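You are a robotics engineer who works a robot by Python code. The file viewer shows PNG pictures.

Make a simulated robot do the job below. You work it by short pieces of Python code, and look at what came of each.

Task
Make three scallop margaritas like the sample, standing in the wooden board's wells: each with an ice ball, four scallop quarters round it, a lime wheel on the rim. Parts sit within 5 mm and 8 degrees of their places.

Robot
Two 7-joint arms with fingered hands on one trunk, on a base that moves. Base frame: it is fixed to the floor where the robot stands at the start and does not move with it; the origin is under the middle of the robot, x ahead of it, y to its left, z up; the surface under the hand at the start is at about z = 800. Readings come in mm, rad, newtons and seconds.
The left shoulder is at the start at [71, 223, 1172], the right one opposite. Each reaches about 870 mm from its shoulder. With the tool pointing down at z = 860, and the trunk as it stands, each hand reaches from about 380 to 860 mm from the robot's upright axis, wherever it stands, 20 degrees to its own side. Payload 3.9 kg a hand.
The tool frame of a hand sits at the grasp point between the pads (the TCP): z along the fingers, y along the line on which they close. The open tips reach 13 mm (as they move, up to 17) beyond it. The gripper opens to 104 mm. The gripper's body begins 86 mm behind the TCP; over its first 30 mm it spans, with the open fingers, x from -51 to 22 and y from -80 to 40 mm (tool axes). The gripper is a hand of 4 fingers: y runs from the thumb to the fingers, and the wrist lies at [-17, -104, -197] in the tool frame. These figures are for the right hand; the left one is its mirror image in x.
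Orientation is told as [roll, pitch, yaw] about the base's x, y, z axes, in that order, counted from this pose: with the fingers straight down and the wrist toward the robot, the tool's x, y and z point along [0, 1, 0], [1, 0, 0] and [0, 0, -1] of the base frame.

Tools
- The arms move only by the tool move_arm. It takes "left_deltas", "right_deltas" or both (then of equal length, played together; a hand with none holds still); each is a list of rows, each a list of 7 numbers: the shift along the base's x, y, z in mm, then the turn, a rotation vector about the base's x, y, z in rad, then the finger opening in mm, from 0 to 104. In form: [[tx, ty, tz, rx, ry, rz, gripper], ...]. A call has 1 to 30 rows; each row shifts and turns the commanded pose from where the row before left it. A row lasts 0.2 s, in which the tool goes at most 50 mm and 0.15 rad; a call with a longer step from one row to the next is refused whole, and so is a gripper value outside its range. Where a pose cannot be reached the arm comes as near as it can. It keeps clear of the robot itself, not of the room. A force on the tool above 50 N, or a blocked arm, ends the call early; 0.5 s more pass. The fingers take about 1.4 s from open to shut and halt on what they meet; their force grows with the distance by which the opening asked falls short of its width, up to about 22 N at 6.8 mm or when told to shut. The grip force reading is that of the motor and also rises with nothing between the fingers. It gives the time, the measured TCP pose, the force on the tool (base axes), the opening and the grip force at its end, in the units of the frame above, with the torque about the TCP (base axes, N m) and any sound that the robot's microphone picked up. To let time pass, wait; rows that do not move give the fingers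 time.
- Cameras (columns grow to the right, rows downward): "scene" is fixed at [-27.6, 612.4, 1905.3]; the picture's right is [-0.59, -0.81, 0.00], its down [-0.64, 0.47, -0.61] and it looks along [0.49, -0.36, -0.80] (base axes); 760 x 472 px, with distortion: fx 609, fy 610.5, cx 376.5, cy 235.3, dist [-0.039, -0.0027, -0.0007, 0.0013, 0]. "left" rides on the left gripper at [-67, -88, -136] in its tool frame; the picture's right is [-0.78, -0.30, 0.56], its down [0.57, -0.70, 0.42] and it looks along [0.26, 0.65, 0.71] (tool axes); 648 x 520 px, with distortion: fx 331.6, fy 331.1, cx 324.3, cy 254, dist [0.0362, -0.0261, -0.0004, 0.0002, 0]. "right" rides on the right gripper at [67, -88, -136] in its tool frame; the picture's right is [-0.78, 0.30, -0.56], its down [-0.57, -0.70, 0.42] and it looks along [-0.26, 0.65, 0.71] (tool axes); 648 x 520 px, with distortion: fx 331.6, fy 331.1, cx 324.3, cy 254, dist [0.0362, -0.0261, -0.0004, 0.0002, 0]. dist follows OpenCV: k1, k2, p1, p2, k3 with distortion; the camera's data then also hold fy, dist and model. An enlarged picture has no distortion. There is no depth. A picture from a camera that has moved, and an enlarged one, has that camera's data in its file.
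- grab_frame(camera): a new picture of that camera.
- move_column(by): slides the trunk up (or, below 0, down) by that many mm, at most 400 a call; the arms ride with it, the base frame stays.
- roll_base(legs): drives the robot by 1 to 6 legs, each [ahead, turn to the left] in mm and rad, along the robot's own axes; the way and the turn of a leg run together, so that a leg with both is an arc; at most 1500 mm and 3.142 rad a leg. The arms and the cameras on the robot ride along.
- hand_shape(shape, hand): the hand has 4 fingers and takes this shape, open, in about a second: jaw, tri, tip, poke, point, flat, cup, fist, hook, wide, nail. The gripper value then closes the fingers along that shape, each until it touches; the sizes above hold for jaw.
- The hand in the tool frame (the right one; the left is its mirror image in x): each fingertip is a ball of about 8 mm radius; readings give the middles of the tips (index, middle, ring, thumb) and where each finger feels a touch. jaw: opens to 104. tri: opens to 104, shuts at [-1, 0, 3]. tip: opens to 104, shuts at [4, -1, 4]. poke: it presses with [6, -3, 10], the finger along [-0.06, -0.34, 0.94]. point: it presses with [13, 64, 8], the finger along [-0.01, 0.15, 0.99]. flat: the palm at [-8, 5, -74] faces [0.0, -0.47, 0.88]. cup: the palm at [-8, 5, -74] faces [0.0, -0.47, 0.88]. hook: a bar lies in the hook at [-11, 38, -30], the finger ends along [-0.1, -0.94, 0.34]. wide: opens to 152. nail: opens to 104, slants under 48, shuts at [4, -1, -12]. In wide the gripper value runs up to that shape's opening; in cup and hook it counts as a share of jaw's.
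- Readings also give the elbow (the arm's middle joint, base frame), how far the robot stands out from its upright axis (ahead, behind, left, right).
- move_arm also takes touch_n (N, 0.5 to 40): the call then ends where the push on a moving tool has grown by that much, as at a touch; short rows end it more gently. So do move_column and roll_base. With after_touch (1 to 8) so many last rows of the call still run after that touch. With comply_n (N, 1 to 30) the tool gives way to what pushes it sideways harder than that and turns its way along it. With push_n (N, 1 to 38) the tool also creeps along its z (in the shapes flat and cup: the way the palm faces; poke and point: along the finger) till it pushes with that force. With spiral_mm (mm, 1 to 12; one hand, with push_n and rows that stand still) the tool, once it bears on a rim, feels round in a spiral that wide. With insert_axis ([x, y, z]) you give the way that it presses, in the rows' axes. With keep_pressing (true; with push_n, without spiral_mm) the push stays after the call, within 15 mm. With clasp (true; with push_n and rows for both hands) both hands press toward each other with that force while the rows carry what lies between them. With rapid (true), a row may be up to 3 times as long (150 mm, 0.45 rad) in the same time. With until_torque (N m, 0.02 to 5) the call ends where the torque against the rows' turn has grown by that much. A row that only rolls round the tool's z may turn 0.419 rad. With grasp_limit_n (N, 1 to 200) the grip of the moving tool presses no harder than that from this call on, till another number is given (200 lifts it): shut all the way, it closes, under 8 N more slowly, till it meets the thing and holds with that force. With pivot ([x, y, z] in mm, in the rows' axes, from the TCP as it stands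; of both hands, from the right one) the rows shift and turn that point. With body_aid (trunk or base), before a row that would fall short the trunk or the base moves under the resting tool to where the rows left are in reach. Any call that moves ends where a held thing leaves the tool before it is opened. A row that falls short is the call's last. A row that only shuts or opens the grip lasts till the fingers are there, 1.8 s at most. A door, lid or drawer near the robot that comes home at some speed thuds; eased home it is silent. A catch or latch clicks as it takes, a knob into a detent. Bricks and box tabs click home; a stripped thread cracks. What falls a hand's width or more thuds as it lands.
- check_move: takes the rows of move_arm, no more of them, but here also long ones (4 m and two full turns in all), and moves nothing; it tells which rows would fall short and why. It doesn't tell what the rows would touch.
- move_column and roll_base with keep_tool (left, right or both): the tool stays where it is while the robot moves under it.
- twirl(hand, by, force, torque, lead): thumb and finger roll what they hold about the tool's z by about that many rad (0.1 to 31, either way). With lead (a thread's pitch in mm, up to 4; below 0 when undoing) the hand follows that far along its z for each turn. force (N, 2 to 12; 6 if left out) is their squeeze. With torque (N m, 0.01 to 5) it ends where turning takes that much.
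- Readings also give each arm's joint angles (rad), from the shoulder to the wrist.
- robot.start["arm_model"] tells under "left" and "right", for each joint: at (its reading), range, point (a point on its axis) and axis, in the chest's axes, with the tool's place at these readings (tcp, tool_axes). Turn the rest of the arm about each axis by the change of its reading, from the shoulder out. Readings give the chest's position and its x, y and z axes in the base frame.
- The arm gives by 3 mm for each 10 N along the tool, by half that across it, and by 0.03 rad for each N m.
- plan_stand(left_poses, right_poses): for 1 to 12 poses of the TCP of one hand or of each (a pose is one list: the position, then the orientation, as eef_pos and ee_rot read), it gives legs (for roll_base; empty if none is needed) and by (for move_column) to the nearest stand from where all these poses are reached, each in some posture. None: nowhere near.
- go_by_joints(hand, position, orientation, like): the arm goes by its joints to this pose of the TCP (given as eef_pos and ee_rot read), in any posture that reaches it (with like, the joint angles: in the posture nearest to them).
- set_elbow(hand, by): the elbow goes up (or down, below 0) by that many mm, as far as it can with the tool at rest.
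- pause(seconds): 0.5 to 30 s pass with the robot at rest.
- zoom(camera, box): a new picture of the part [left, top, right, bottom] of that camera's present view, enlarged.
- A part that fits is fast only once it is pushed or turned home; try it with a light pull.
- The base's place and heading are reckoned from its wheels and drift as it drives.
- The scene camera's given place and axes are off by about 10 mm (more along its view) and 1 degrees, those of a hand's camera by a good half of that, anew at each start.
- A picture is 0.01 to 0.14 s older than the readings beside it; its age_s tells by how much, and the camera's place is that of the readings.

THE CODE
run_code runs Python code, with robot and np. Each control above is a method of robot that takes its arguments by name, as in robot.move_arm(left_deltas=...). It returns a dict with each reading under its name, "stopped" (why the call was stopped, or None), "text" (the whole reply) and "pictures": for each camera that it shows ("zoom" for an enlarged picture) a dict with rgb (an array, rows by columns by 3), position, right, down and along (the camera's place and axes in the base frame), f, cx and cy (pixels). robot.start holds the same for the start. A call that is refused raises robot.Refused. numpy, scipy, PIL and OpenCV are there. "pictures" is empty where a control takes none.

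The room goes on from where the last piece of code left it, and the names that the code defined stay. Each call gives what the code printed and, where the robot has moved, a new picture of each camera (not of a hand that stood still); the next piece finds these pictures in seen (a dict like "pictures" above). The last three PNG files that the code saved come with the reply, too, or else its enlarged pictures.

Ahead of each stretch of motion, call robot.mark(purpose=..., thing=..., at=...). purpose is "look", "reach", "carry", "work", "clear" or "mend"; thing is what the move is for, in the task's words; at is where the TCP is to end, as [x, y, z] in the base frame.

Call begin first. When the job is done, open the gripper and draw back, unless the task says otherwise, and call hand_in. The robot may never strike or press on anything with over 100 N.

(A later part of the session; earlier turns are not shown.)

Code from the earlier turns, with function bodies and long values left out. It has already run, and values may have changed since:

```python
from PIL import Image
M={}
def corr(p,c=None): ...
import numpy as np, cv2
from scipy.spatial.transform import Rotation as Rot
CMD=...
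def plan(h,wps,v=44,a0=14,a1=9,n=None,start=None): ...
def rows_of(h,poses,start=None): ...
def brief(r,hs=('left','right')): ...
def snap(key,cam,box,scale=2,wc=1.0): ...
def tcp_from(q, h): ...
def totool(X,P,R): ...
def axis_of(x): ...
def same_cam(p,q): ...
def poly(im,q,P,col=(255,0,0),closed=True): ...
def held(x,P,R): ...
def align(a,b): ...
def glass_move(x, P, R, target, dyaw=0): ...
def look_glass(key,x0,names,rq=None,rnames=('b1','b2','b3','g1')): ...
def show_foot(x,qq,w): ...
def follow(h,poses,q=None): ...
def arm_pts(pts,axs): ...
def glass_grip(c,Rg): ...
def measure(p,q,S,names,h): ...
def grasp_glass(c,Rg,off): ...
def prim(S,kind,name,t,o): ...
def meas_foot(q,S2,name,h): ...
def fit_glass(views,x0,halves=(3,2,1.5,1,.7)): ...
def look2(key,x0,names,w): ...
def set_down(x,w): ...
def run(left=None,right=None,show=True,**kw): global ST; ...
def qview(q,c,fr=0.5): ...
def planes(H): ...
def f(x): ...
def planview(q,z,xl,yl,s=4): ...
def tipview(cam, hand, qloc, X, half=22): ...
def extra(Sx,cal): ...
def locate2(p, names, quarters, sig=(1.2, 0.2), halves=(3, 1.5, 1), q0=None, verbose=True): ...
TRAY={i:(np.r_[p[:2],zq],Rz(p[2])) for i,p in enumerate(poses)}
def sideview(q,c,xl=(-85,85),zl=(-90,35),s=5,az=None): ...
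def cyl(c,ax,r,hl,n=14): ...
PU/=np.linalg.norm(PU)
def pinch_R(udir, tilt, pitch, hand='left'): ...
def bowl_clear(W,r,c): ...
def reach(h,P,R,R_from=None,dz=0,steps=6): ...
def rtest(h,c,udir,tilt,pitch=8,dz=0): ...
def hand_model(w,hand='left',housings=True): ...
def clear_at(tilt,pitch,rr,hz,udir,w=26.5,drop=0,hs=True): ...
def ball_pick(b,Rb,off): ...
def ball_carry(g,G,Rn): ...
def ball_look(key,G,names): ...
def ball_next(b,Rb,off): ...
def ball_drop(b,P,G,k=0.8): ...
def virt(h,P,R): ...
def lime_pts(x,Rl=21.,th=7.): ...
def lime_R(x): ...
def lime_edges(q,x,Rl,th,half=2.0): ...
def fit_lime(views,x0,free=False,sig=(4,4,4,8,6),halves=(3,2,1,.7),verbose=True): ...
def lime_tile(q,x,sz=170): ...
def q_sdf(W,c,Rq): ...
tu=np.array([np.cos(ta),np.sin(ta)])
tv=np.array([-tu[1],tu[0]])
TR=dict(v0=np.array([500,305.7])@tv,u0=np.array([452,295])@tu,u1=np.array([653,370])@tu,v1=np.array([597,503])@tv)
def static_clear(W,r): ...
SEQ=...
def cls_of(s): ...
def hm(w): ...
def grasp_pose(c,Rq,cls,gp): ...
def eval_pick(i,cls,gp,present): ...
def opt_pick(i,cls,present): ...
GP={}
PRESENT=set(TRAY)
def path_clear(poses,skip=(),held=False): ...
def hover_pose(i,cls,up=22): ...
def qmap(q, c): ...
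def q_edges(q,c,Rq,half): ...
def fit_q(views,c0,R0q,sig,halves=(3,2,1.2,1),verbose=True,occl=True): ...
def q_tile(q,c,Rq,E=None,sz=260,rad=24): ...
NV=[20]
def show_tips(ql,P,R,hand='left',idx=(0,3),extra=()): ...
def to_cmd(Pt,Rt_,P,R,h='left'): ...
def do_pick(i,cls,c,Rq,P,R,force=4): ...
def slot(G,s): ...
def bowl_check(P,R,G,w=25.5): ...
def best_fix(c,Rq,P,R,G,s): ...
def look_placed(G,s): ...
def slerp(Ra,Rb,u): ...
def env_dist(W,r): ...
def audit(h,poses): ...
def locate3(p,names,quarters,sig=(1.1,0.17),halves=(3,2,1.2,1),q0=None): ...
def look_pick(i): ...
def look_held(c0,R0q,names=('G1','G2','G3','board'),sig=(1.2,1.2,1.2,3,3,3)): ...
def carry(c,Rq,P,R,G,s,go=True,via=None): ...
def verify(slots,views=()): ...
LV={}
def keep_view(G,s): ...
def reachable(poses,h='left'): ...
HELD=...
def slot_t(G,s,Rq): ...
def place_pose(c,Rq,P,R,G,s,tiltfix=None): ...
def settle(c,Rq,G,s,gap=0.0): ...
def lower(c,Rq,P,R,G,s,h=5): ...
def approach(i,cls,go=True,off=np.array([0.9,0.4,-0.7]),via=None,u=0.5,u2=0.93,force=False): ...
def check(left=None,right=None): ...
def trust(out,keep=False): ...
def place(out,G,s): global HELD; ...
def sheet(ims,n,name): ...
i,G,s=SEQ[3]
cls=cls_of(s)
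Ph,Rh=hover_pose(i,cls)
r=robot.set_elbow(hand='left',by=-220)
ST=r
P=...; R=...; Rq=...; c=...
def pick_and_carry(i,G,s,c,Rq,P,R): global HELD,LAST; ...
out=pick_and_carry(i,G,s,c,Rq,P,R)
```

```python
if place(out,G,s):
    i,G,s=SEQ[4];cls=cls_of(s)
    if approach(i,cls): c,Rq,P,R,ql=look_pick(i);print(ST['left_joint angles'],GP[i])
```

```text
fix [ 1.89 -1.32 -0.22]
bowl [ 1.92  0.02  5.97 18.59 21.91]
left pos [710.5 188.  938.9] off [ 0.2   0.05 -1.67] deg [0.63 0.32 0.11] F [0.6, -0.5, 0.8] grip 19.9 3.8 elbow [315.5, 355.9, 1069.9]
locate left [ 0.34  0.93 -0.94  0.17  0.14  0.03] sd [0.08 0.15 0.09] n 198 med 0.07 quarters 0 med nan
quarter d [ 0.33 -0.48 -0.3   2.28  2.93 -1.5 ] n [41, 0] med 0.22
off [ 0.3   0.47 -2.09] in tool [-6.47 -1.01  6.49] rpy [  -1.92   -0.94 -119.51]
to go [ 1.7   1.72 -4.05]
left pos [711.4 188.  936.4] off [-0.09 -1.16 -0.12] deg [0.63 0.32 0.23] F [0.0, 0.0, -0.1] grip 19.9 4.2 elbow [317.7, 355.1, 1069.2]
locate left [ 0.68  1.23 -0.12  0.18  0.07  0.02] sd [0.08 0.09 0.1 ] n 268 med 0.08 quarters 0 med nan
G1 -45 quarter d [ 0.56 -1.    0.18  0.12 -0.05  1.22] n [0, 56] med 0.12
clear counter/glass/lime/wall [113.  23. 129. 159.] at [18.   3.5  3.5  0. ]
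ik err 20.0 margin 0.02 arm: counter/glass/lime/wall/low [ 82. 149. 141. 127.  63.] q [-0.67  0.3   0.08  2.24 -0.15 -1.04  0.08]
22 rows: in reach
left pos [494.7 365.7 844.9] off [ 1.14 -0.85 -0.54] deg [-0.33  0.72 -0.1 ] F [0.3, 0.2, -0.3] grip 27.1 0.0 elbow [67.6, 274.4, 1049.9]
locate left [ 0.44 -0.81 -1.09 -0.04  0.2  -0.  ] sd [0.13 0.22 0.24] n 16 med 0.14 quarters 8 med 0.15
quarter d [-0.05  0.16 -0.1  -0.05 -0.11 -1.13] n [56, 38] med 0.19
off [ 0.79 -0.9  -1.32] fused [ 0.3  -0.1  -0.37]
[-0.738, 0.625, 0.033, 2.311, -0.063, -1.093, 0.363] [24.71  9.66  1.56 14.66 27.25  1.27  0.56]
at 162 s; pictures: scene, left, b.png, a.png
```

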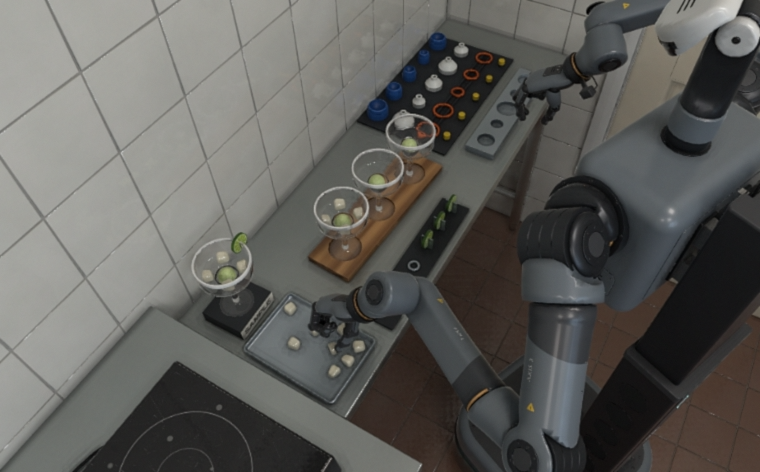

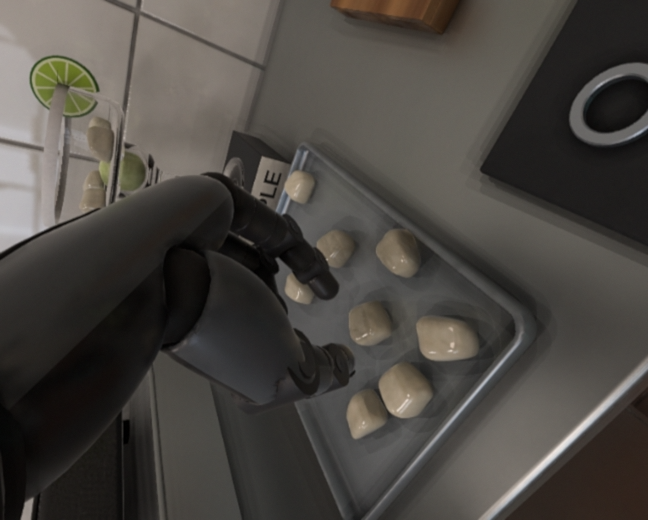

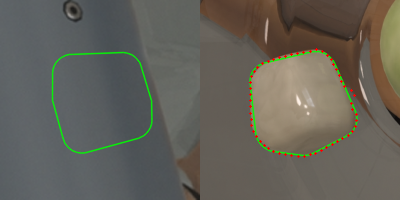

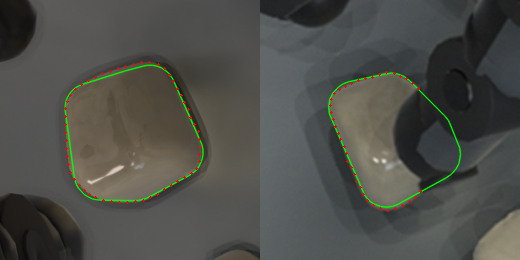

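```python
GP[7][1]=8.5;GP[7][3]=14.2;TRAY[7]=(c,Rq);print(np.array(eval_pick(i,cls,GP[i],PRESENT)))
Pt,Rt_=grasp_pose(c,Rq,cls,GP[i]);g,Rg,r=do_pick(i,cls,c,Rq,P,R)
NV[0]+=1;k='l%d'%NV[0];snap(k,'left',[160,0,648,520],2);ql,ob=locate3(M[k],['plinth','board'],[TRAY[j] for j in PRESENT if j!=i]);P2,R2=tcp_from(ql,'left')
zl=tipview('left','left',ql,c);zs=tipview('scene','left',corr(M['s']),c)
c2,Rq2,E=fit_q([zl,zs],c,Rq,[1.5,1.5,1,4,4,4]);print(P2-Pt);sheet([q_tile(q,c2,Rq2,e,330,28) for q,e in zip((zl,zs),E)],2,'a.png')
```

```text
[ 28.67 112.7    3.23   0.51   2.23]
left pos [493.4 366.5 823.7] off [-0.22 -1.48  0.2 ] deg [-0.15  0.6   0.1 ] F [0.8, -0.3, -0.9] grip 21.8 4.0 elbow [59.4, 266.3, 1044.1]
[[-6.6, 9.8, 6.2], None, None, [-2.6, -10.8, 4.5]] [-8.0, 14.8, 2.4] [-0.5, -17.9, 1.3]
locate left [ 0.79 -0.65 -1.15 -0.11  0.26  0.01] sd [0.21 0.3  0.28] n 6 med 0.12 quarters 7 med 0.24
quarter d [ 0.17  0.17  0.47 -2.84  1.66 -3.55] n [45, 35] med 0.26
[-0.13 -0.39  0.58]
at 165 s; pictures: scene, left, a.png
```

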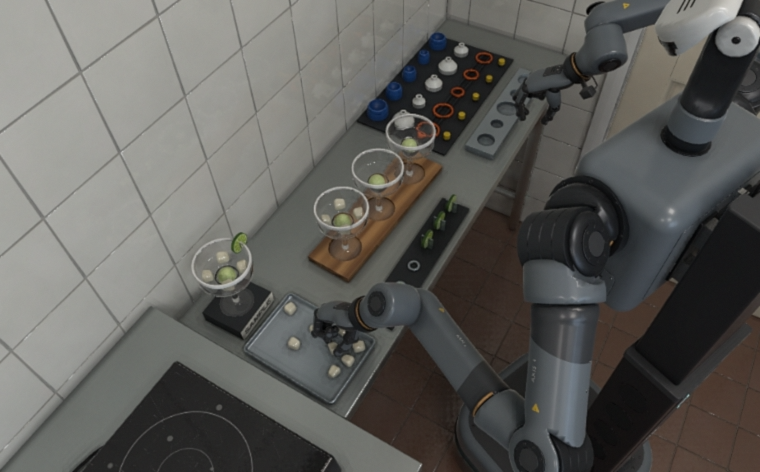

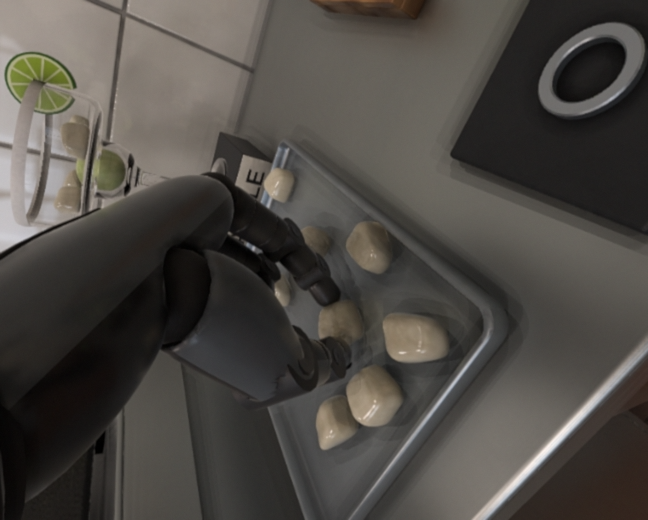

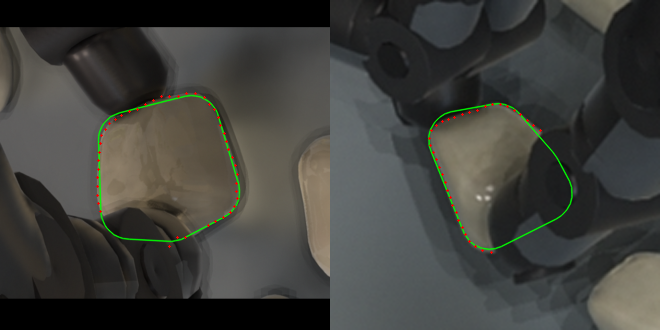

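```python
PRESENT.discard(i);ct=totool(c2,P2,R2);HELD=(ct,R2.T@Rq);LAST=(c2,Rq,P2,R2,G,s)
if carry(*LAST,via=(600,305,965)): out=look_held(*HELD)
```

```text
fix [ 1.8  -3.08 -0.56]
bowl capsule/housing/other/ball/next glass [ 2.05  0.31 20.   18.92 26.22]
clear counter/glass/lime/wall [112.   7. 106. 164.] at [ 0.  15.   5.5 15. ]
ik err 0.0 margin 0.07 arm: counter/glass/lime/wall/low [ 77. 136. 257. 270.  60.] q [ 0.41  0.7  -0.6   2.12  0.12 -1.6   0.44]
16 rows: in reach
left pos [737.1 109.  985.6] off [-1.09 -1.49 -0.35] deg [0.05 0.58 0.41] F [1.0, 0.2, -0.8] grip 21.4 4.0 elbow [381.9, 284.0, 1029.3]
[[-6.8, 10.7, 6.2], None, None, [-1.4, -10.1, 3.4]]
locate left [-0.6  -1.16 -0.8   0.    0.09  0.08] sd [0.08 0.07 0.11] n 189 med 0.05 quarters 0 med nan
quarter d [ 0.47 -0.09 -0.19 -0.84  2.34 -2.03] n [40, 0] med 0.14
off [-1.66 -2.06 -0.84] in tool [-7.12 -0.94  8.03] rpy [ -0.25  -1.04 -30.29]
at 168 s; pictures: scene, left, a.png
```

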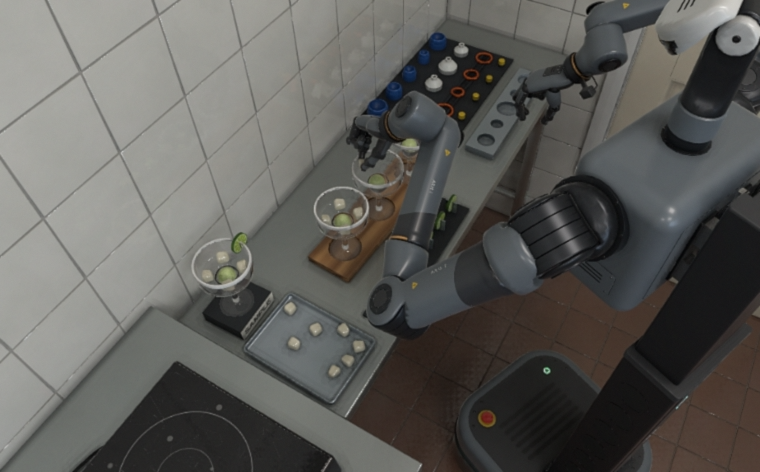

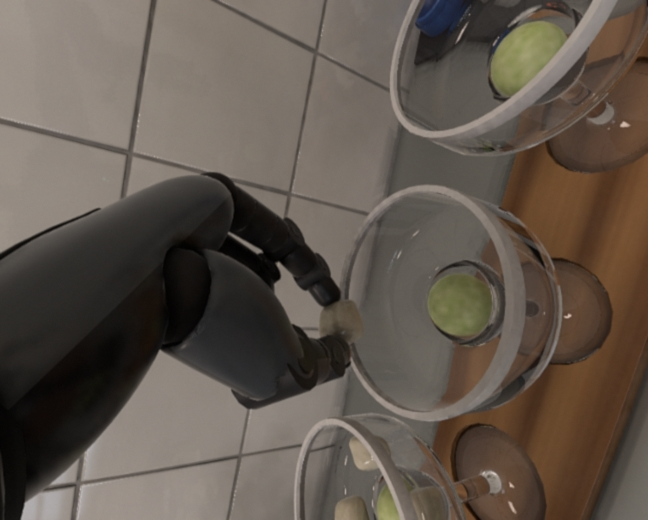

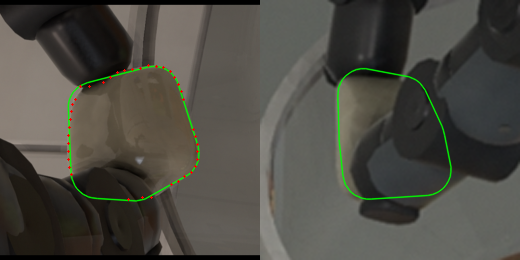

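```python
ok=place(out,G,s)
def preview(i,cls,gp,G,s):
    c,Rq=TRAY[i];Pt,Rt_=grasp_pose(c,Rq,cls,gp);tf=best_fix(c,Rq,Pt,Rt_,G,s);P_,R_=place_pose(c,Rq,Pt,Rt_,G,s,tf)
    print(i,cls,gp,'pick',np.array(eval_pick(i,cls,gp,PRESENT)),'bowl',bowl_check(P_,R_,G))
preview(9,'B',GP[9],'G2',135)
preview(9,'B',np.array([-22,-5.5,2,14.6,27.5,1.4,0]),'G2',135)
preview(9,'A',opt_pick(9,'A',PRESENT),'G2',-45)
preview(8,'B',opt_pick(8,'B',PRESENT),'G2',-135)
preview(8,'A',GP[8],'G2',-45);preview(0,'A',GP[0],'G2',-45);preview(6,'B',GP[6],'G2',-135)
```

```text
fix [ 1.9  -2.7  -0.53]
bowl [ 2.12  0.31 20.   18.89 26.29]
left pos [740.9 111.7 941. ] off [ 0.64 -1.27 -0.84] deg [0.06 0.65 0.19] F [-0.5, -0.2, 0.1] grip 21.4 3.9 elbow [367.5, 281.9, 1017.6]
locate left [-0.16 -0.64 -0.54 -0.03  0.17  0.08] sd [0.09 0.1  0.1 ] n 149 med 0.05 quarters 0 med nan
quarter d [ 0.07  0.18 -0.16 -0.8   2.62 -1.36] n [41, 0] med 0.13
off [-0.04 -1.15 -0.36] in tool [-7.11 -1.03  8.06] rpy [ -0.14  -0.65 -29.96]
to go [-1.48 -0.94 -5.2 ]
left pos [740.1 111.9 935.9] off [ 0.88 -0.41 -0.74] deg [0.06 0.65 0.19] F [0.3, -0.2, -0.2] grip 21.4 4.4 elbow [363.5, 281.4, 1018.5]
locate left [-0.56 -0.34 -0.32 -0.03  0.19  0.08] sd [0.08 0.08 0.11] n 185 med 0.05 quarters 0 med nan
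G2 45 quarter d [ 0.56  1.15 -0.09 -0.29  0.01  1.94] n [42, 48] med 0.21
fix [ 7.55 -4.64 -1.81]
9 B [-21.43  -8.14   2.36  15.04  28.22   1.2    0.03] pick [ 1.09 48.24  4.16 12.72  2.96] bowl [ 1.95 -1.   10.   16.38 23.33]
fix [ 5.93 -3.8  -1.54]
9 B [-22.   -5.5   2.   14.6  27.5   1.4   0. ] pick [-0.12 58.6   4.71 11.72  2.3 ] bowl [ 2.04 -1.    9.94 16.4  23.35]
fix [ 2.42 -4.89 -0.9 ]
9 A [25.79 10.25  4.11 14.64 27.74  1.    0.02] pick [ 1.15 94.58  3.17 13.96  2.84] bowl [ 1.88  0.54  6.51 19.41 22.88]
fix [ 3.53  0.61 -0.23]
8 B [-22.51   4.88   6.14  13.53  27.75  -0.74   0.7 ] pick [ 1.26 82.61  3.77  4.56  2.74] bowl [ 1.97 -1.    9.38 16.06 25.37]
fix [ 3.42 -1.32 -0.77]
8 A [22.39  1.16 11.91 13.75 28.25 -0.21  0.33] pick [1.2  9.86 5.45 1.59 2.56] bowl [ 2.33 -1.    2.76 17.11 24.72]
fix [3.68 3.28 1.38]
0 A [26.72 -4.86  2.24 14.37 27.22 -0.86 -0.28] pick [ 1.14 26.34  4.49 20.    2.61] bowl [ 2.55 -2.    6.31 18.4  28.76]
fix [ 5.79 -3.31 -1.38]
6 B [-23.02  -0.73   8.67  13.12  28.75   0.57  -0.85] pick [ 1.29 71.87  4.98  2.01  2.94] bowl [ 2.1  -1.    3.88 14.69 29.22]
at 173 s; pictures: scene, left, a.png, b.png
```

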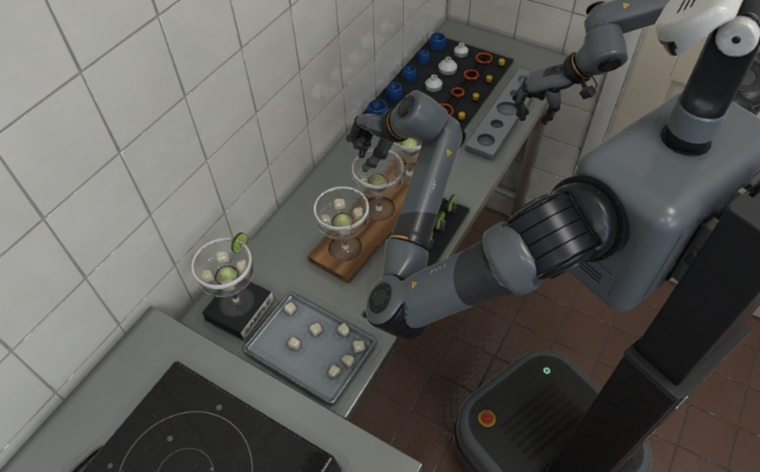

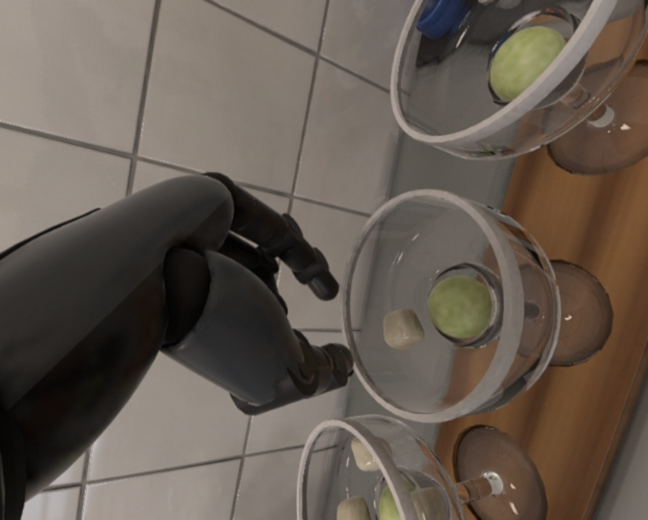

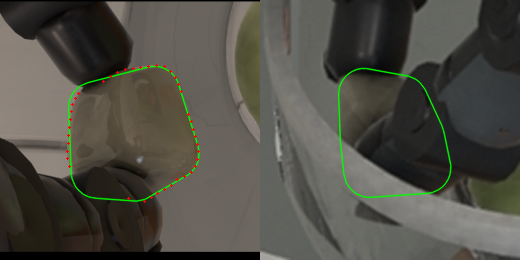

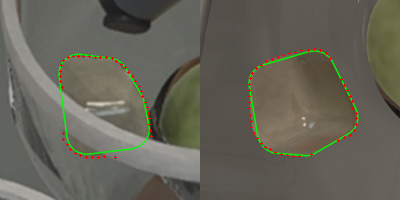

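```python
SEQ=SEQ[:5]+[(9,'G2',135),(10,'G3',135),(0,'G3',45),(3,'G2',-135),(5,'G2',-45),(6,'G3',-135),(8,'G3',-45)]
GP[9]=np.array([-22,-7,2,14.8,27.5,1.3,0])
i,G,s=SEQ[5];cls=cls_of(s)
if approach(i,cls,off=np.array([1.2,2,-0.5])): c,Rq,P,R,ql=look_pick(i);print(ST['left_joint angles']);show_tips(ql,P,R)
```

```text
clear counter/glass/lime/wall [116.  26.  73. 170.] at [21.   5.5 21.   0. ]
ik err 0.0 margin 0.10 arm: counter/glass/lime/wall/low [116.  40.  47. 157.  64.] q [ 0.21  1.36 -0.7   1.81  1.68 -1.81 -1.97]
25 rows: in reach
left pos [456.3 350.6 841.1] off [-0.73  0.36 -0.52] deg [ 0.02 -0.25 -0.36] F [0.8, -0.9, -0.4] grip 28.8 0.0 elbow [294.2, 404.4, 1168.7]
locate left [ 1.6   0.51 -0.33  0.01 -0.01  0.01] sd [0.37 0.29 0.62] n 0 med nan quarters 3 med 0.26
quarter d [-0.24  0.06  0.02 -0.01  0.02  1.14] n [27, 0] med 0.09
off [ 0.78  0.82 -0.25] fused [-0.82  0.3   0.07]
[0.164, 1.401, -0.618, 1.873, 1.71, -1.852, -1.953]
at 178 s; pictures: scene, left, a.png, b.png
```

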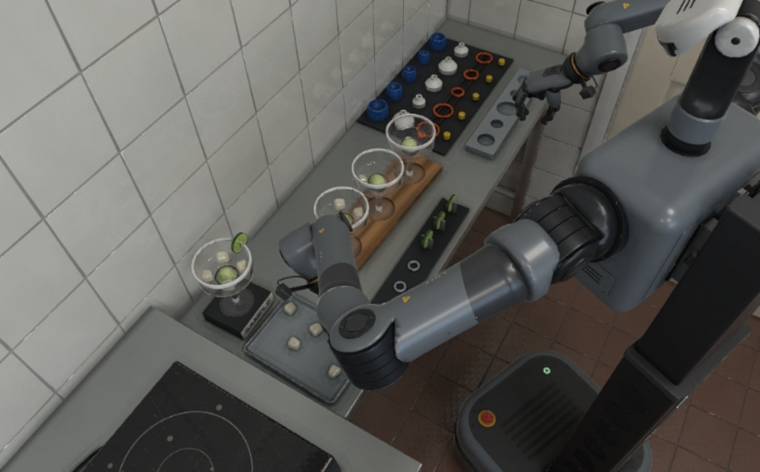

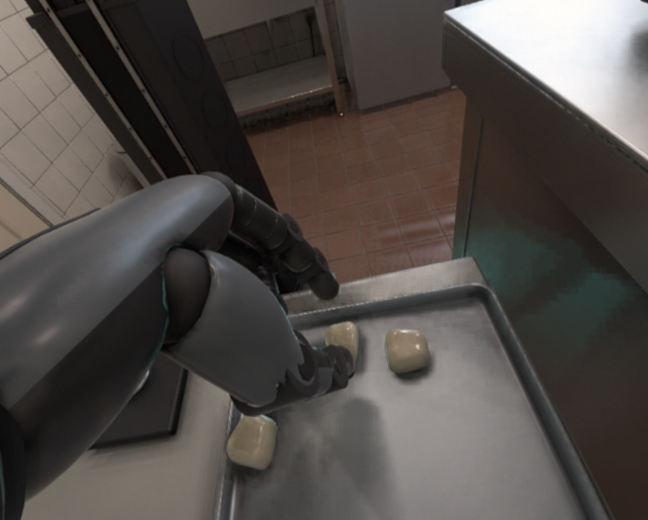

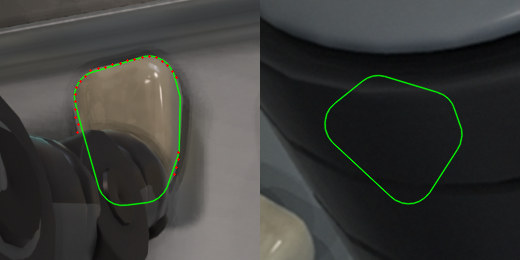

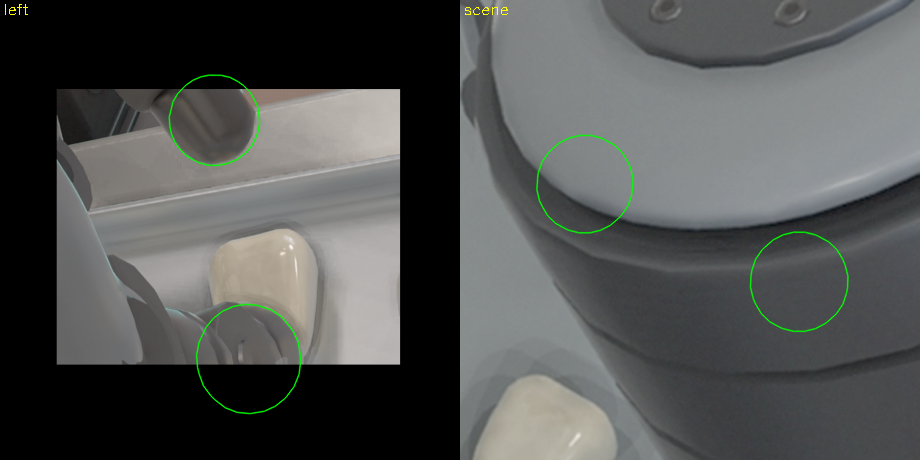

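```python
def relook(i,c,Rq,names=('plinth','board')):
    NV[0]+=1;k='l%d'%NV[0];snap(k,'left',[60,0,648,520],2);ql,ob=locate3(M[k],list(names),[TRAY[j] for j in PRESENT]);P2,R2=tcp_from(ql,'left');return ql,P2,R2
def careful_pick(i,cls,c,Rq,P,R):
    TRAY[i]=(c,Rq);Pt,Rt_=grasp_pose(c,Rq,cls,GP[i]);g,Rg=to_cmd(Pt,Rt_,P,R);w=GP[i][4]
    run(plan('left',[(g+[0,0,15],Rg,w,3),(g+[0,0,8],Rg,w)],v=9,a0=8,a1=4),show=False)
    ql,P2,R2=relook(i,c,Rq);print('to go',Pt-P2);g,Rg=to_cmd(Pt,Rt_,P2,R2)
    r=run([(g+[0,0,d],Rg,w) for d in(5.5,3,1,0)],touch_n=2.5)
    g=CMD['left'][0].copy()
    r=run([(g,Rg,x) for x in(w-3.5,w-7,w-10.5,10,10)],grasp_limit_n=4);print(r.get('left_touch'))
    ql,P2,R2=relook(i,c,Rq);zl=tipview('left','left',ql,c);zs=tipview('scene','left',corr(M['s']),c)
    c2,Rq2,E=fit_q([zl,zs],c,Rq,[1.5,1.5,.4,4,4,4]);print('hand from plan',P2-Pt);sheet([q_tile(q,c2,Rq2,e,300,28) for q,e in zip((zl,zs),E)],2,'a.png')
    t=r.get('left_touch');return bool(t and t[0] and t[3] and r['left_grip_width']>15),c2,Rq2,P2,R2
ok,c2,Rq2,P2,R2=careful_pick(i,cls,c,Rq,P,R)
```

```text
locate left [ 1.58  0.37 -0.2   0.01 -0.    0.  ] sd [0.37 0.32 0.58] n 0 med nan quarters 2 med 0.22
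to go [-0.46 -0.02 -8.28]
left pos [457.1 352.4 819.7] off [0.27 0.87 0.  ] deg [ 0.41 -0.37 -0.34] F [2.6, 1.1, 2.4] grip 25.7 0.1 elbow [297.0, 395.8, 1150.7]
STOPPED stopped in row 4 (left hand): the force on the tool changed by as much as was asked; the commanded pose now lies on the row's line, as far along as the tool got
left pos [455.7 351.2 819.7] off [-1.13 -0.33  0.  ] deg [ 0.41 -0.37 -0.22] F [-0.3, 0.0, -0.5] grip 23.3 3.7 elbow [297.0, 395.8, 1150.7]
[[-7.4, 9.7, 4.4], None, None, [-2.5, -11.4, 4.4]]
locate left [ 1.8   0.92 -0.65  0.02  0.02  0.05] sd [0.44 0.35 0.64] n 0 med nan quarters 2 med 0.36
quarter d [ 0.06 -0.78  0.09 -1.33 -1.06 -2.88] n [30, 0] med 0.10
hand from plan [-0.05  0.3  -0.14]
at 182 s; pictures: scene, left, a.png
```

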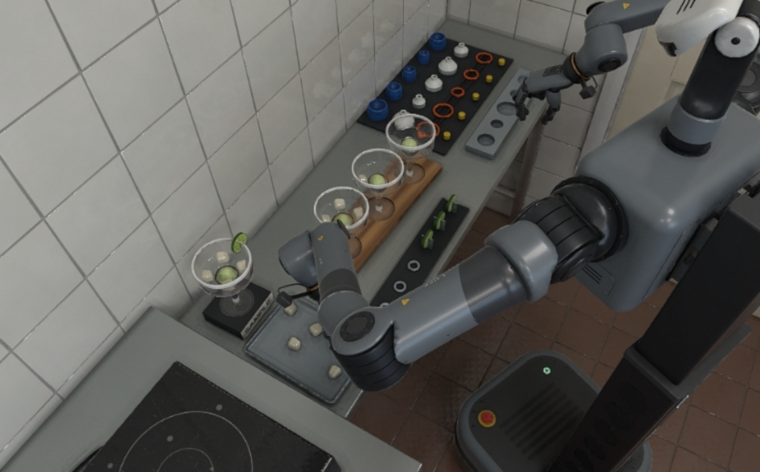

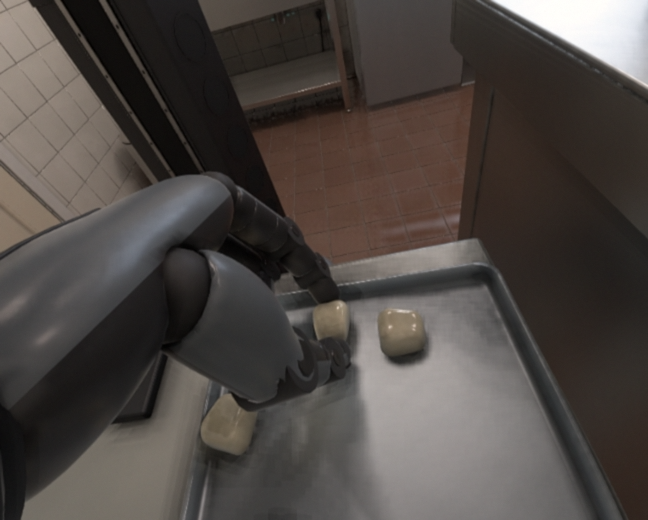

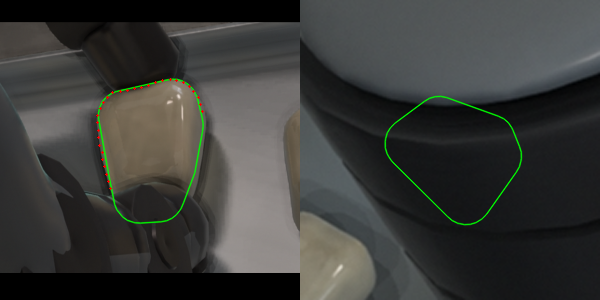

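```python
def after_careful(i,G,s,via=None):
    global HELD,LAST
    PRESENT.discard(i);Rb=Rot.from_rotvec(Rot.from_matrix(Rq2@Rq.T).as_rotvec()*0.2).as_matrix()@Rq
    HELD=(totool(c2,P2,R2),R2.T@Rb);LAST=(c2,Rb,P2,R2,G,s)
    if carry(*LAST,via=via): return look_held(*HELD)
out=after_careful(i,G,s);print(ST['left_joint angles'])
```

```text
fix [ 8.07 -5.13 -2.17]
bowl capsule/housing/other/ball/next glass [ 1.9  -1.   10.58 15.26 23.34]
clear counter/glass/lime/wall [103.   8.  65.  57.] at [ 0. 16.  0. 16.]
ik err 2.5 margin 0.02 arm: counter/glass/lime/wall/low [154.  37.  45.  38.  72.] q [ 1.14  0.86 -0.99  1.25  2.1  -1.79 -0.95]
17 rows: in reach
left pos [698.   89.3 983. ] off [-1.02  0.44  0.74] deg [ 0.36  0.14 -0.29] F [-0.4, -0.5, -0.5] grip 18.7 4.5 elbow [502.0, 274.2, 1176.9]
[[-7.6, 8.9, 4.8], None, None, [-1.6, -11.1, 5.2]]
locate left [1.06 0.92 0.49 0.1  0.06 0.01] sd [0.11 0.11 0.22] n 126 med 0.10 quarters 0 med nan
quarter d [-1.1   0.66 -0.54 -1.79 -0.35  0.01] n [33, 42] med 0.30
off [0.19 1.46 1.04] in tool [-2.37  0.32  9.  ] rpy [ 7.24 -3.81 59.34]
[1.103, 0.841, -0.922, 1.264, 2.056, -1.829, -0.927]
at 186 s; pictures: scene, left, a.png
```

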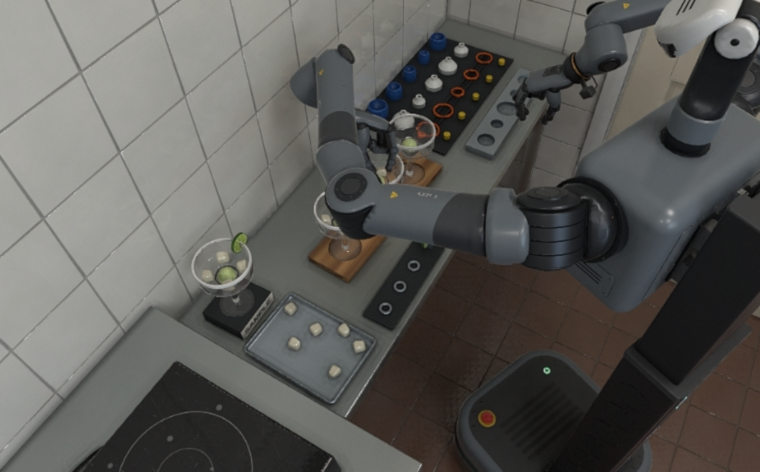

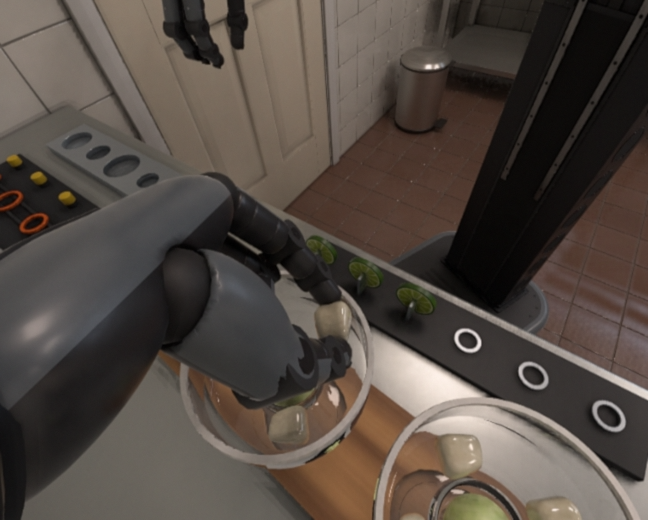

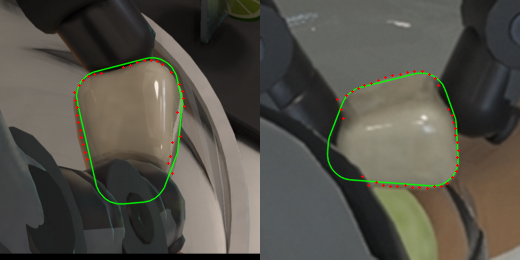

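```python
def refit_tray():
    for j in sorted(PRESENT):
        zs=tipview('scene','left',corr(M['s']),TRAY[j][0]);print(j,end=' ');c_,R_,E=fit_q([zs],*TRAY[j],[2,2,.05,.1,.1,3],occl=False)
        if E[0] is not None and len(E[0][0])>45 and np.linalg.norm(c_-TRAY[j][0])>0.6: TRAY[j]=(c_,R_)
refit_tray()
if place(out,G,s):
    i,G,s=SEQ[6];cls=cls_of(s);GP[i]=opt_pick(i,cls,PRESENT);print(GP[i])
    if approach(i,cls): c,Rq,P,R,ql=look_pick(i);print(ST['left_joint angles'])
```

```text
0 quarter d [-1.17 -0.27  0.   -0.    0.01 -0.62] n [56] med 0.15
3 quarter d [-0.95 -0.35  0.    0.   -0.   -0.3 ] n [56] med 0.10
5 quarter d [-0.62 -0.07  0.   -0.    0.01  1.71] n [56] med 0.13
6 quarter d [-1.09 -0.21  0.    0.01 -0.    0.62] n [56] med 0.10
8 quarter d [-0.8  -0.6   0.    0.    0.01  0.27] n [56] med 0.09
10 quarter d [-1.35 -0.15  0.   -0.01  0.    1.28] n [56] med 0.18
fix [ 6.6  -4.22 -1.8 ]
bowl [ 1.93 -1.   10.02 16.17 23.37]
left pos [699.9  87.5 936.4] off [-0.46  0.17 -0.08] deg [ 0.35 -0.01 -0.37] F [0.9, 0.6, 0.2] grip 18.7 3.7 elbow [498.7, 266.0, 1156.5]
locate left [ 0.8   1.23 -0.35  0.05 -0.09 -0.02] sd [0.09 0.12 0.21] n 121 med 0.09 quarters 0 med nan
quarter d [ 0.53 -0.37 -0.74  0.63  1.5  -2.76] n [33, 0] med 0.18
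off [ 0.33  1.48 -0.04] in tool [-1.6   0.45  9.11] rpy [ 8.03 -3.95 57.  ]
to go [-0.43  0.03 -3.47]
left pos [698.7  87.3 933.3] off [-1.36 -0.05  0.29] deg [ 0.33 -0.12 -0.32] F [-0.8, -0.3, 0.3] grip 18.7 3.8 elbow [498.2, 266.1, 1160.0]
locate left [ 0.91  0.85  0.4  -0.   -0.08 -0.04] sd [0.11 0.11 0.22] n 132 med 0.11 quarters 0 med nan
G2 135 quarter d [ 0.64 -0.92 -0.05 -0.21  0.08 -2.15] n [0, 31] med 0.17
[-23.    2.    2.   12.3  29.    0.    0. ]
clear counter/glass/lime/wall [ 34.  33. 103.  57.] at [14.  0.  7.  0.]
ik err 0.0 margin 0.19 arm: counter/glass/lime/wall/low [ 35.  71. 114.  34.  76.] q [ 0.19  1.73 -0.95  1.56  2.56 -1.08 -1.51]
18 rows: in reach
left pos [451.8 395.1 838.5] off [-1.88  1.24 -0.78] deg [ 0.4   0.13 -0.33] F [0.3, -0.3, 0.6] grip 28.2 0.1 elbow [269.8, 411.7, 1275.9]
locate left [ 0.72  0.9   0.01  0.18  0.01 -0.03] sd [0.22 0.26 0.41] n 55 med 0.05 quarters 3 med 0.20
quarter d [-0.14  0.1  -0.01 -0.08 -0.02  1.59] n [34, 45] med 0.17
off [-0.79  1.78 -0.01] fused [-1.54  0.89 -0.15]
[0.169, 1.801, -0.909, 1.613, 2.592, -1.098, -1.501]
at 194 s; pictures: scene, left, b.png, a.png
```

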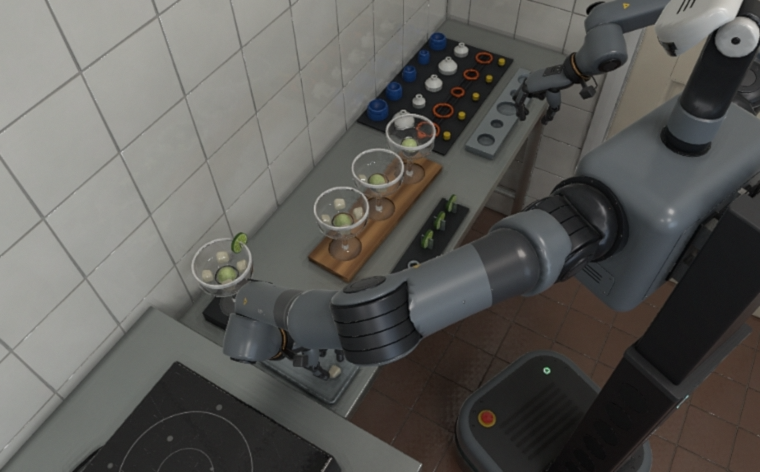

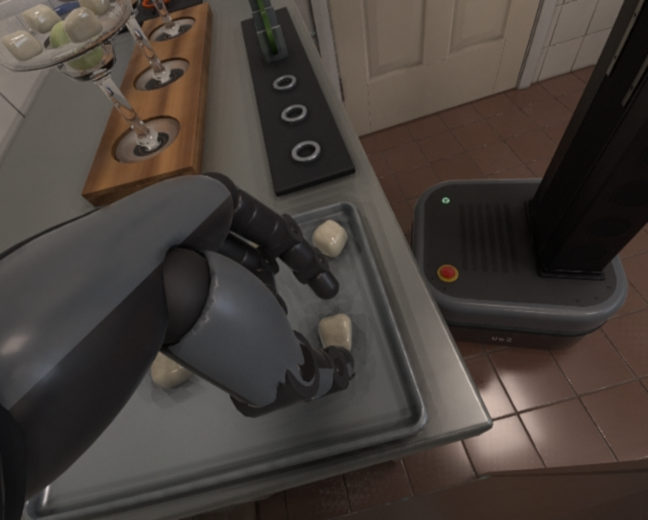

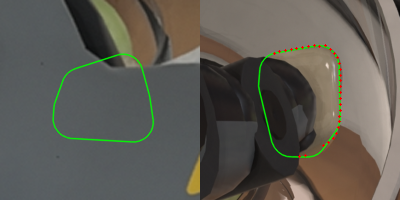

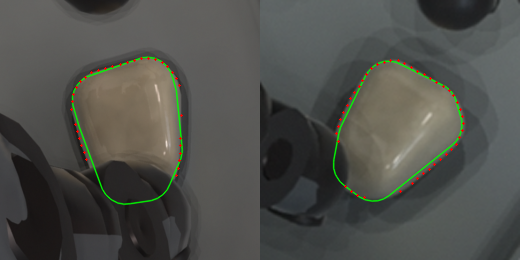

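```python
sh=np.array([-1.0,-0.25])
for k_ in('u0','u1'): TR[k_]+=sh@tu
for k_ in('v0','v1'): TR[k_]+=sh@tv
verify([('G2',135),('G1',-45)],[LV])
out=pick_and_carry(i,G,s,c,Rq,P,R);print(ST['left_joint angles'])
```

```text
G2 135 quarter d [ 0.64 -0.92 -0.05 -0.21  0.08 -2.15] n [0, 31] med 0.17
G1 -45 quarter d [ 0.87 -1.6  -0.36  0.54  0.4  -0.78] n [56, 55] med 0.29
left pos [453.1 392.7 817.5] off [-2.09 -0.02  0.92] deg [ 0.36  0.64 -0.28] F [-0.5, 0.0, -0.3] grip 19.7 4.3 elbow [277.7, 410.1, 1260.6]
[[-6.5, 9.4, 4.8], None, None, [-2.0, -12.6, 5.1]] [-8.3, 14.8, 4.6] [0.0, -17.6, 3.0]
fix [ 2.2  -0.32 -0.34]
bowl capsule/housing/other/ball/next glass [ 2.16 -1.   20.   15.21 23.61]
clear counter/glass/lime/wall [ 21.   5. 104.  84.] at [ 0.  19.   5.5 19. ]
ik err 0.0 margin 0.22 arm: counter/glass/lime/wall/low [ 43.  77. 122.  64.  84.] q [ 1.29  0.5  -1.01  0.98  1.95 -1.72 -0.95]
20 rows: in reach
left pos [742.2 -39.  980.7] off [-0.85 -0.83  1.01] deg [ 0.52  0.29 -0.44] F [0.5, 0.1, 0.0] grip 15.1 4.2 elbow [544.1, 166.2, 1180.4]
[[-7.7, 8.5, 5.8], None, None, [-2.0, -12.6, 5.0]]
locate left [ 0.25  0.15 -0.43  0.02  0.05 -0.09] sd [0.12 0.12 0.25] n 114 med 0.10 quarters 0 med nan
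quarter d [ 0.75  0.59 -1.95  1.39  0.65 -1.03] n [39, 0] med 0.25
off [-0.54 -0.15  0.17] in tool [-1.88 -0.64  7.58] rpy [ 3.84 -1.38 60.18]
[1.265, 0.482, -0.955, 0.983, 1.902, -1.756, -0.937]
at 201 s; pictures: scene, left, b.png, a.png
```

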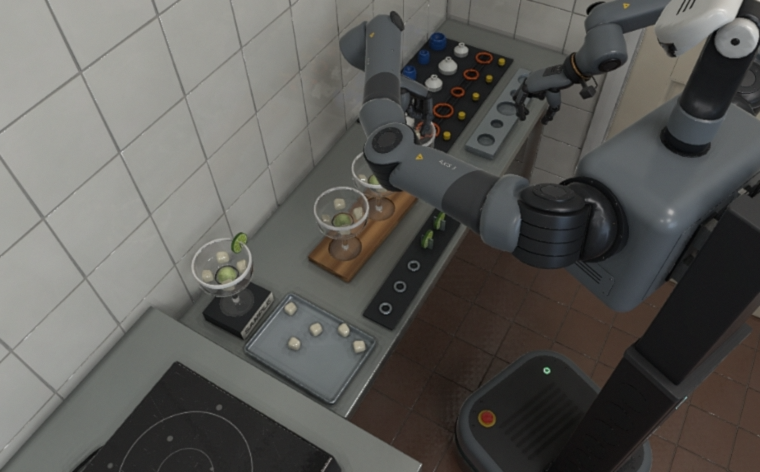

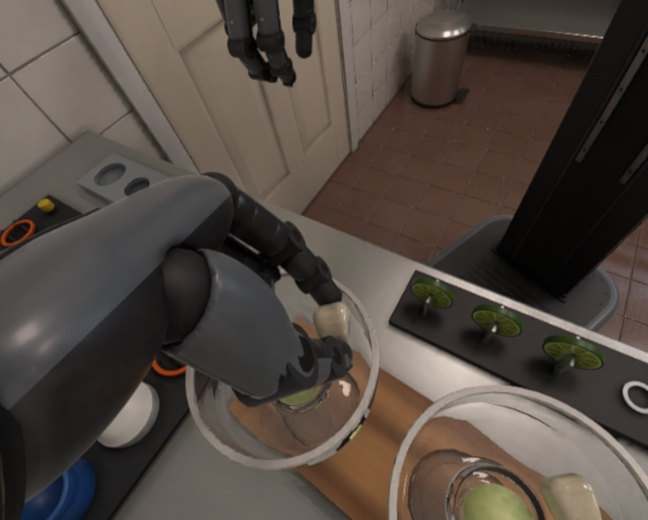

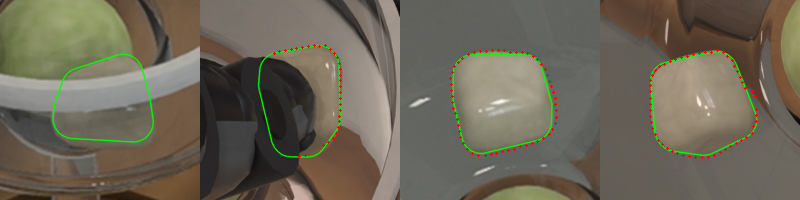

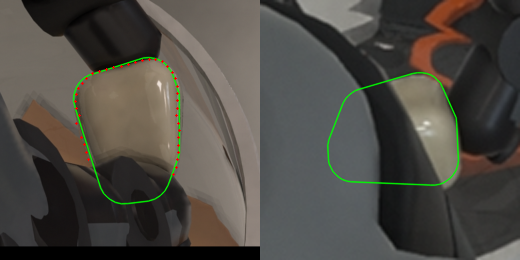

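```python
if place(out,G,s):
    i,G,s=SEQ[7];cls=cls_of(s);GP[i]=opt_pick(i,cls,PRESENT);print(GP[i])
    if approach(i,cls): c,Rq,P,R,ql=look_pick(i);print(ST['left_joint angles'])
```

```text
fix [ 1.89  0.28 -0.02]
bowl [ 2.15 -1.   20.   16.47 23.58]
left pos [743.  -39.7 934.2] off [-0.43 -1.23 -1.34] deg [ 0.43 -0.17 -0.31] F [-0.7, -0.2, 0.5] grip 15.1 3.8 elbow [537.6, 161.1, 1165.8]
locate left [-0.25  0.66  0.47  0.03 -0.11 -0.11] sd [0.12 0.14 0.33] n 102 med 0.08 quarters 0 med nan
quarter d [-0.11 -0.22 -0.82  0.5   0.62  0.25] n [39, 0] med 0.20
off [-0.81  0.19  0.1 ] in tool [-1.97 -0.83  7.5 ] rpy [ 2.23 -0.07 62.31]
to go [ 0.2  -0.34 -4.51]
left pos [742.  -38.  931.6] off [-1.57  0.71  0.  ] deg [ 0.43 -0.17 -0.31] F [-0.4, -0.5, 0.7] grip 15.3 4.1 elbow [536.9, 160.1, 1165.9]
STOPPED stopped in row 3 (left hand): the force on the tool changed by as much as was asked; the commanded pose now lies on the row's line, as far along as the tool got
locate left [ 0.5   0.29  0.12  0.07 -0.1  -0.14] sd [0.11 0.11 0.24] n 111 med 0.08 quarters 0 med nan
G3 135 quarter d [ 1.3   0.09 -0.06 -0.06 -0.1  -1.88] n [0, 33] med 0.14
[26.74 -4.76  2.16 14.35 27.23 -0.85 -0.3 ]
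clear counter/glass/lime/wall [35. 26. 66. 82.] at [16.  7. 15.  0.]
ik err 60.5 margin 0.02 arm: counter/glass/lime/wall/low [ 29.  71. 119.  59.  59.] q [-0.25  1.43 -0.2   1.54  2.53 -0.75 -2.11]
20 rows: in reach
left pos [622.5 387.6 846.7] off [-1.19  1.75  1.5 ] deg [0.61 0.12 0.26] F [0.0, 1.0, -0.9] grip 26.7 0.1 elbow [186.8, 379.7, 1104.0]
locate left [ 0.32  0.79 -0.69  0.16  0.05  0.06] sd [0.26 0.25 0.23] n 66 med 0.10 quarters 3 med 0.19
quarter d [-0.19  0.38  0.09 -0.02  0.08 -0.72] n [56, 0] med 0.21
off [-0.76  1.71  0.13] fused [-1.04  0.94  0.7 ]
[-0.374, 1.082, 0.23, 1.677, 1.958, -0.977, -1.766]
at 211 s; pictures: scene, left, b.png, a.png
```

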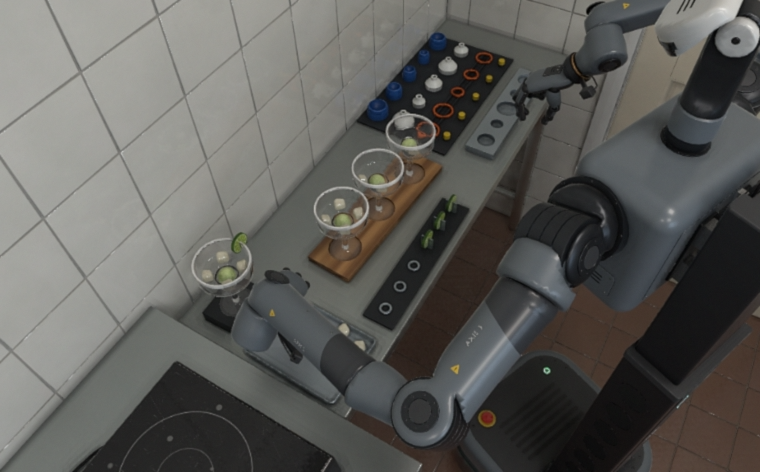

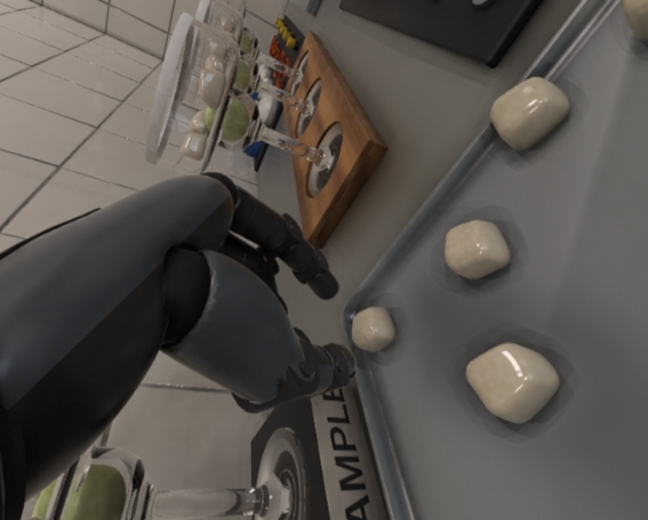

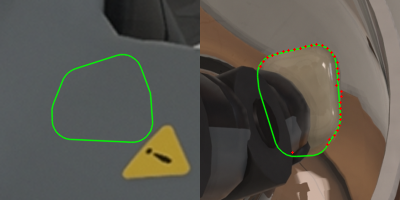

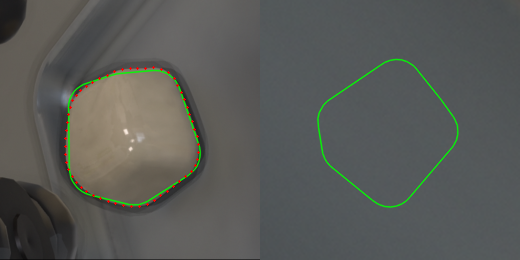

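```python
ok,c2,Rq2,P2,R2=careful_pick(i,cls,c,Rq,P,R)
if ok and np.degrees(np.linalg.norm(Rot.from_matrix(Rq2@Rq.T).as_rotvec()))<8: out=after_careful(i,G,s,via=(585,330,975));print(ST['left_joint angles'])
```

```text
locate left [-0.34  0.14 -0.66  0.08  0.14  0.05] sd [0.27 0.3  0.22] n 65 med 0.08 quarters 3 med 0.22
to go [-0.11  1.11 -6.78]
left pos [624.6 386.3 823.5] off [-0.49  0.29 -0.18] deg [0.23 0.23 0.13] F [0.7, 0.0, 0.1] grip 26.7 0.0 elbow [198.5, 373.1, 1091.7]
left pos [624.8 386.  823.3] off [-0.29 -0.01 -0.38] deg [0.23 0.23 0.13] F [0.1, 0.0, 1.4] grip 19.8 4.4 elbow [198.7, 375.7, 1086.6]
[[-7.1, 10.3, 6.1], None, None, [-0.8, -10.2, 4.8]]
locate left [ 0.44  0.69 -0.58  0.06  0.1   0.03] sd [0.27 0.31 0.21] n 67 med 0.09 quarters 3 med 0.23
quarter d [ 0.17  0.    0.29 -0.3   0.51 -2.62] n [38, 0] med 0.15
hand from plan [0.21 0.32 0.46]
fix [3.69 3.28 1.43]
bowl capsule/housing/other/ball/next glass [ 2.54 -2.01  5.86 18.53 24.53]
clear counter/glass/lime/wall [ 25.   7.  62. 175.] at [ 0. 18.  2.  0.]
ik err 28.0 margin 0.02 arm: counter/glass/lime/wall/low [ 38.  81. 137. 210.  67.] q [ 0.78  0.6  -1.    1.89  0.07 -1.57  0.73]
19 rows: in reach
left pos [ 617.2  269.5 1000.7] off [-1.59 -0.93 -0.26] deg [0.75 0.45 0.09] F [-0.4, 0.0, 0.0] grip 12.6 3.7 elbow [131.4, 383.4, 1143.4]
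STOPPED stopped in row 9 (left hand): the held thing left the tool; the commanded pose is now the measured one
None
locate left [-0.97  0.34 -0.82  0.19  0.2   0.01] sd [0.23 0.12 0.17] n 243 med 0.06 quarters 0 med nan
no edges
off [-2.45  0.04 -0.81] in tool [-7.42 -0.42  8.03] rpy [  1.78   3.08 -49.08]
[-0.693, 1.133, 0.36, 2.501, 0.787, -0.763, -0.169]
at 217 s; pictures: scene, left, a.png
```

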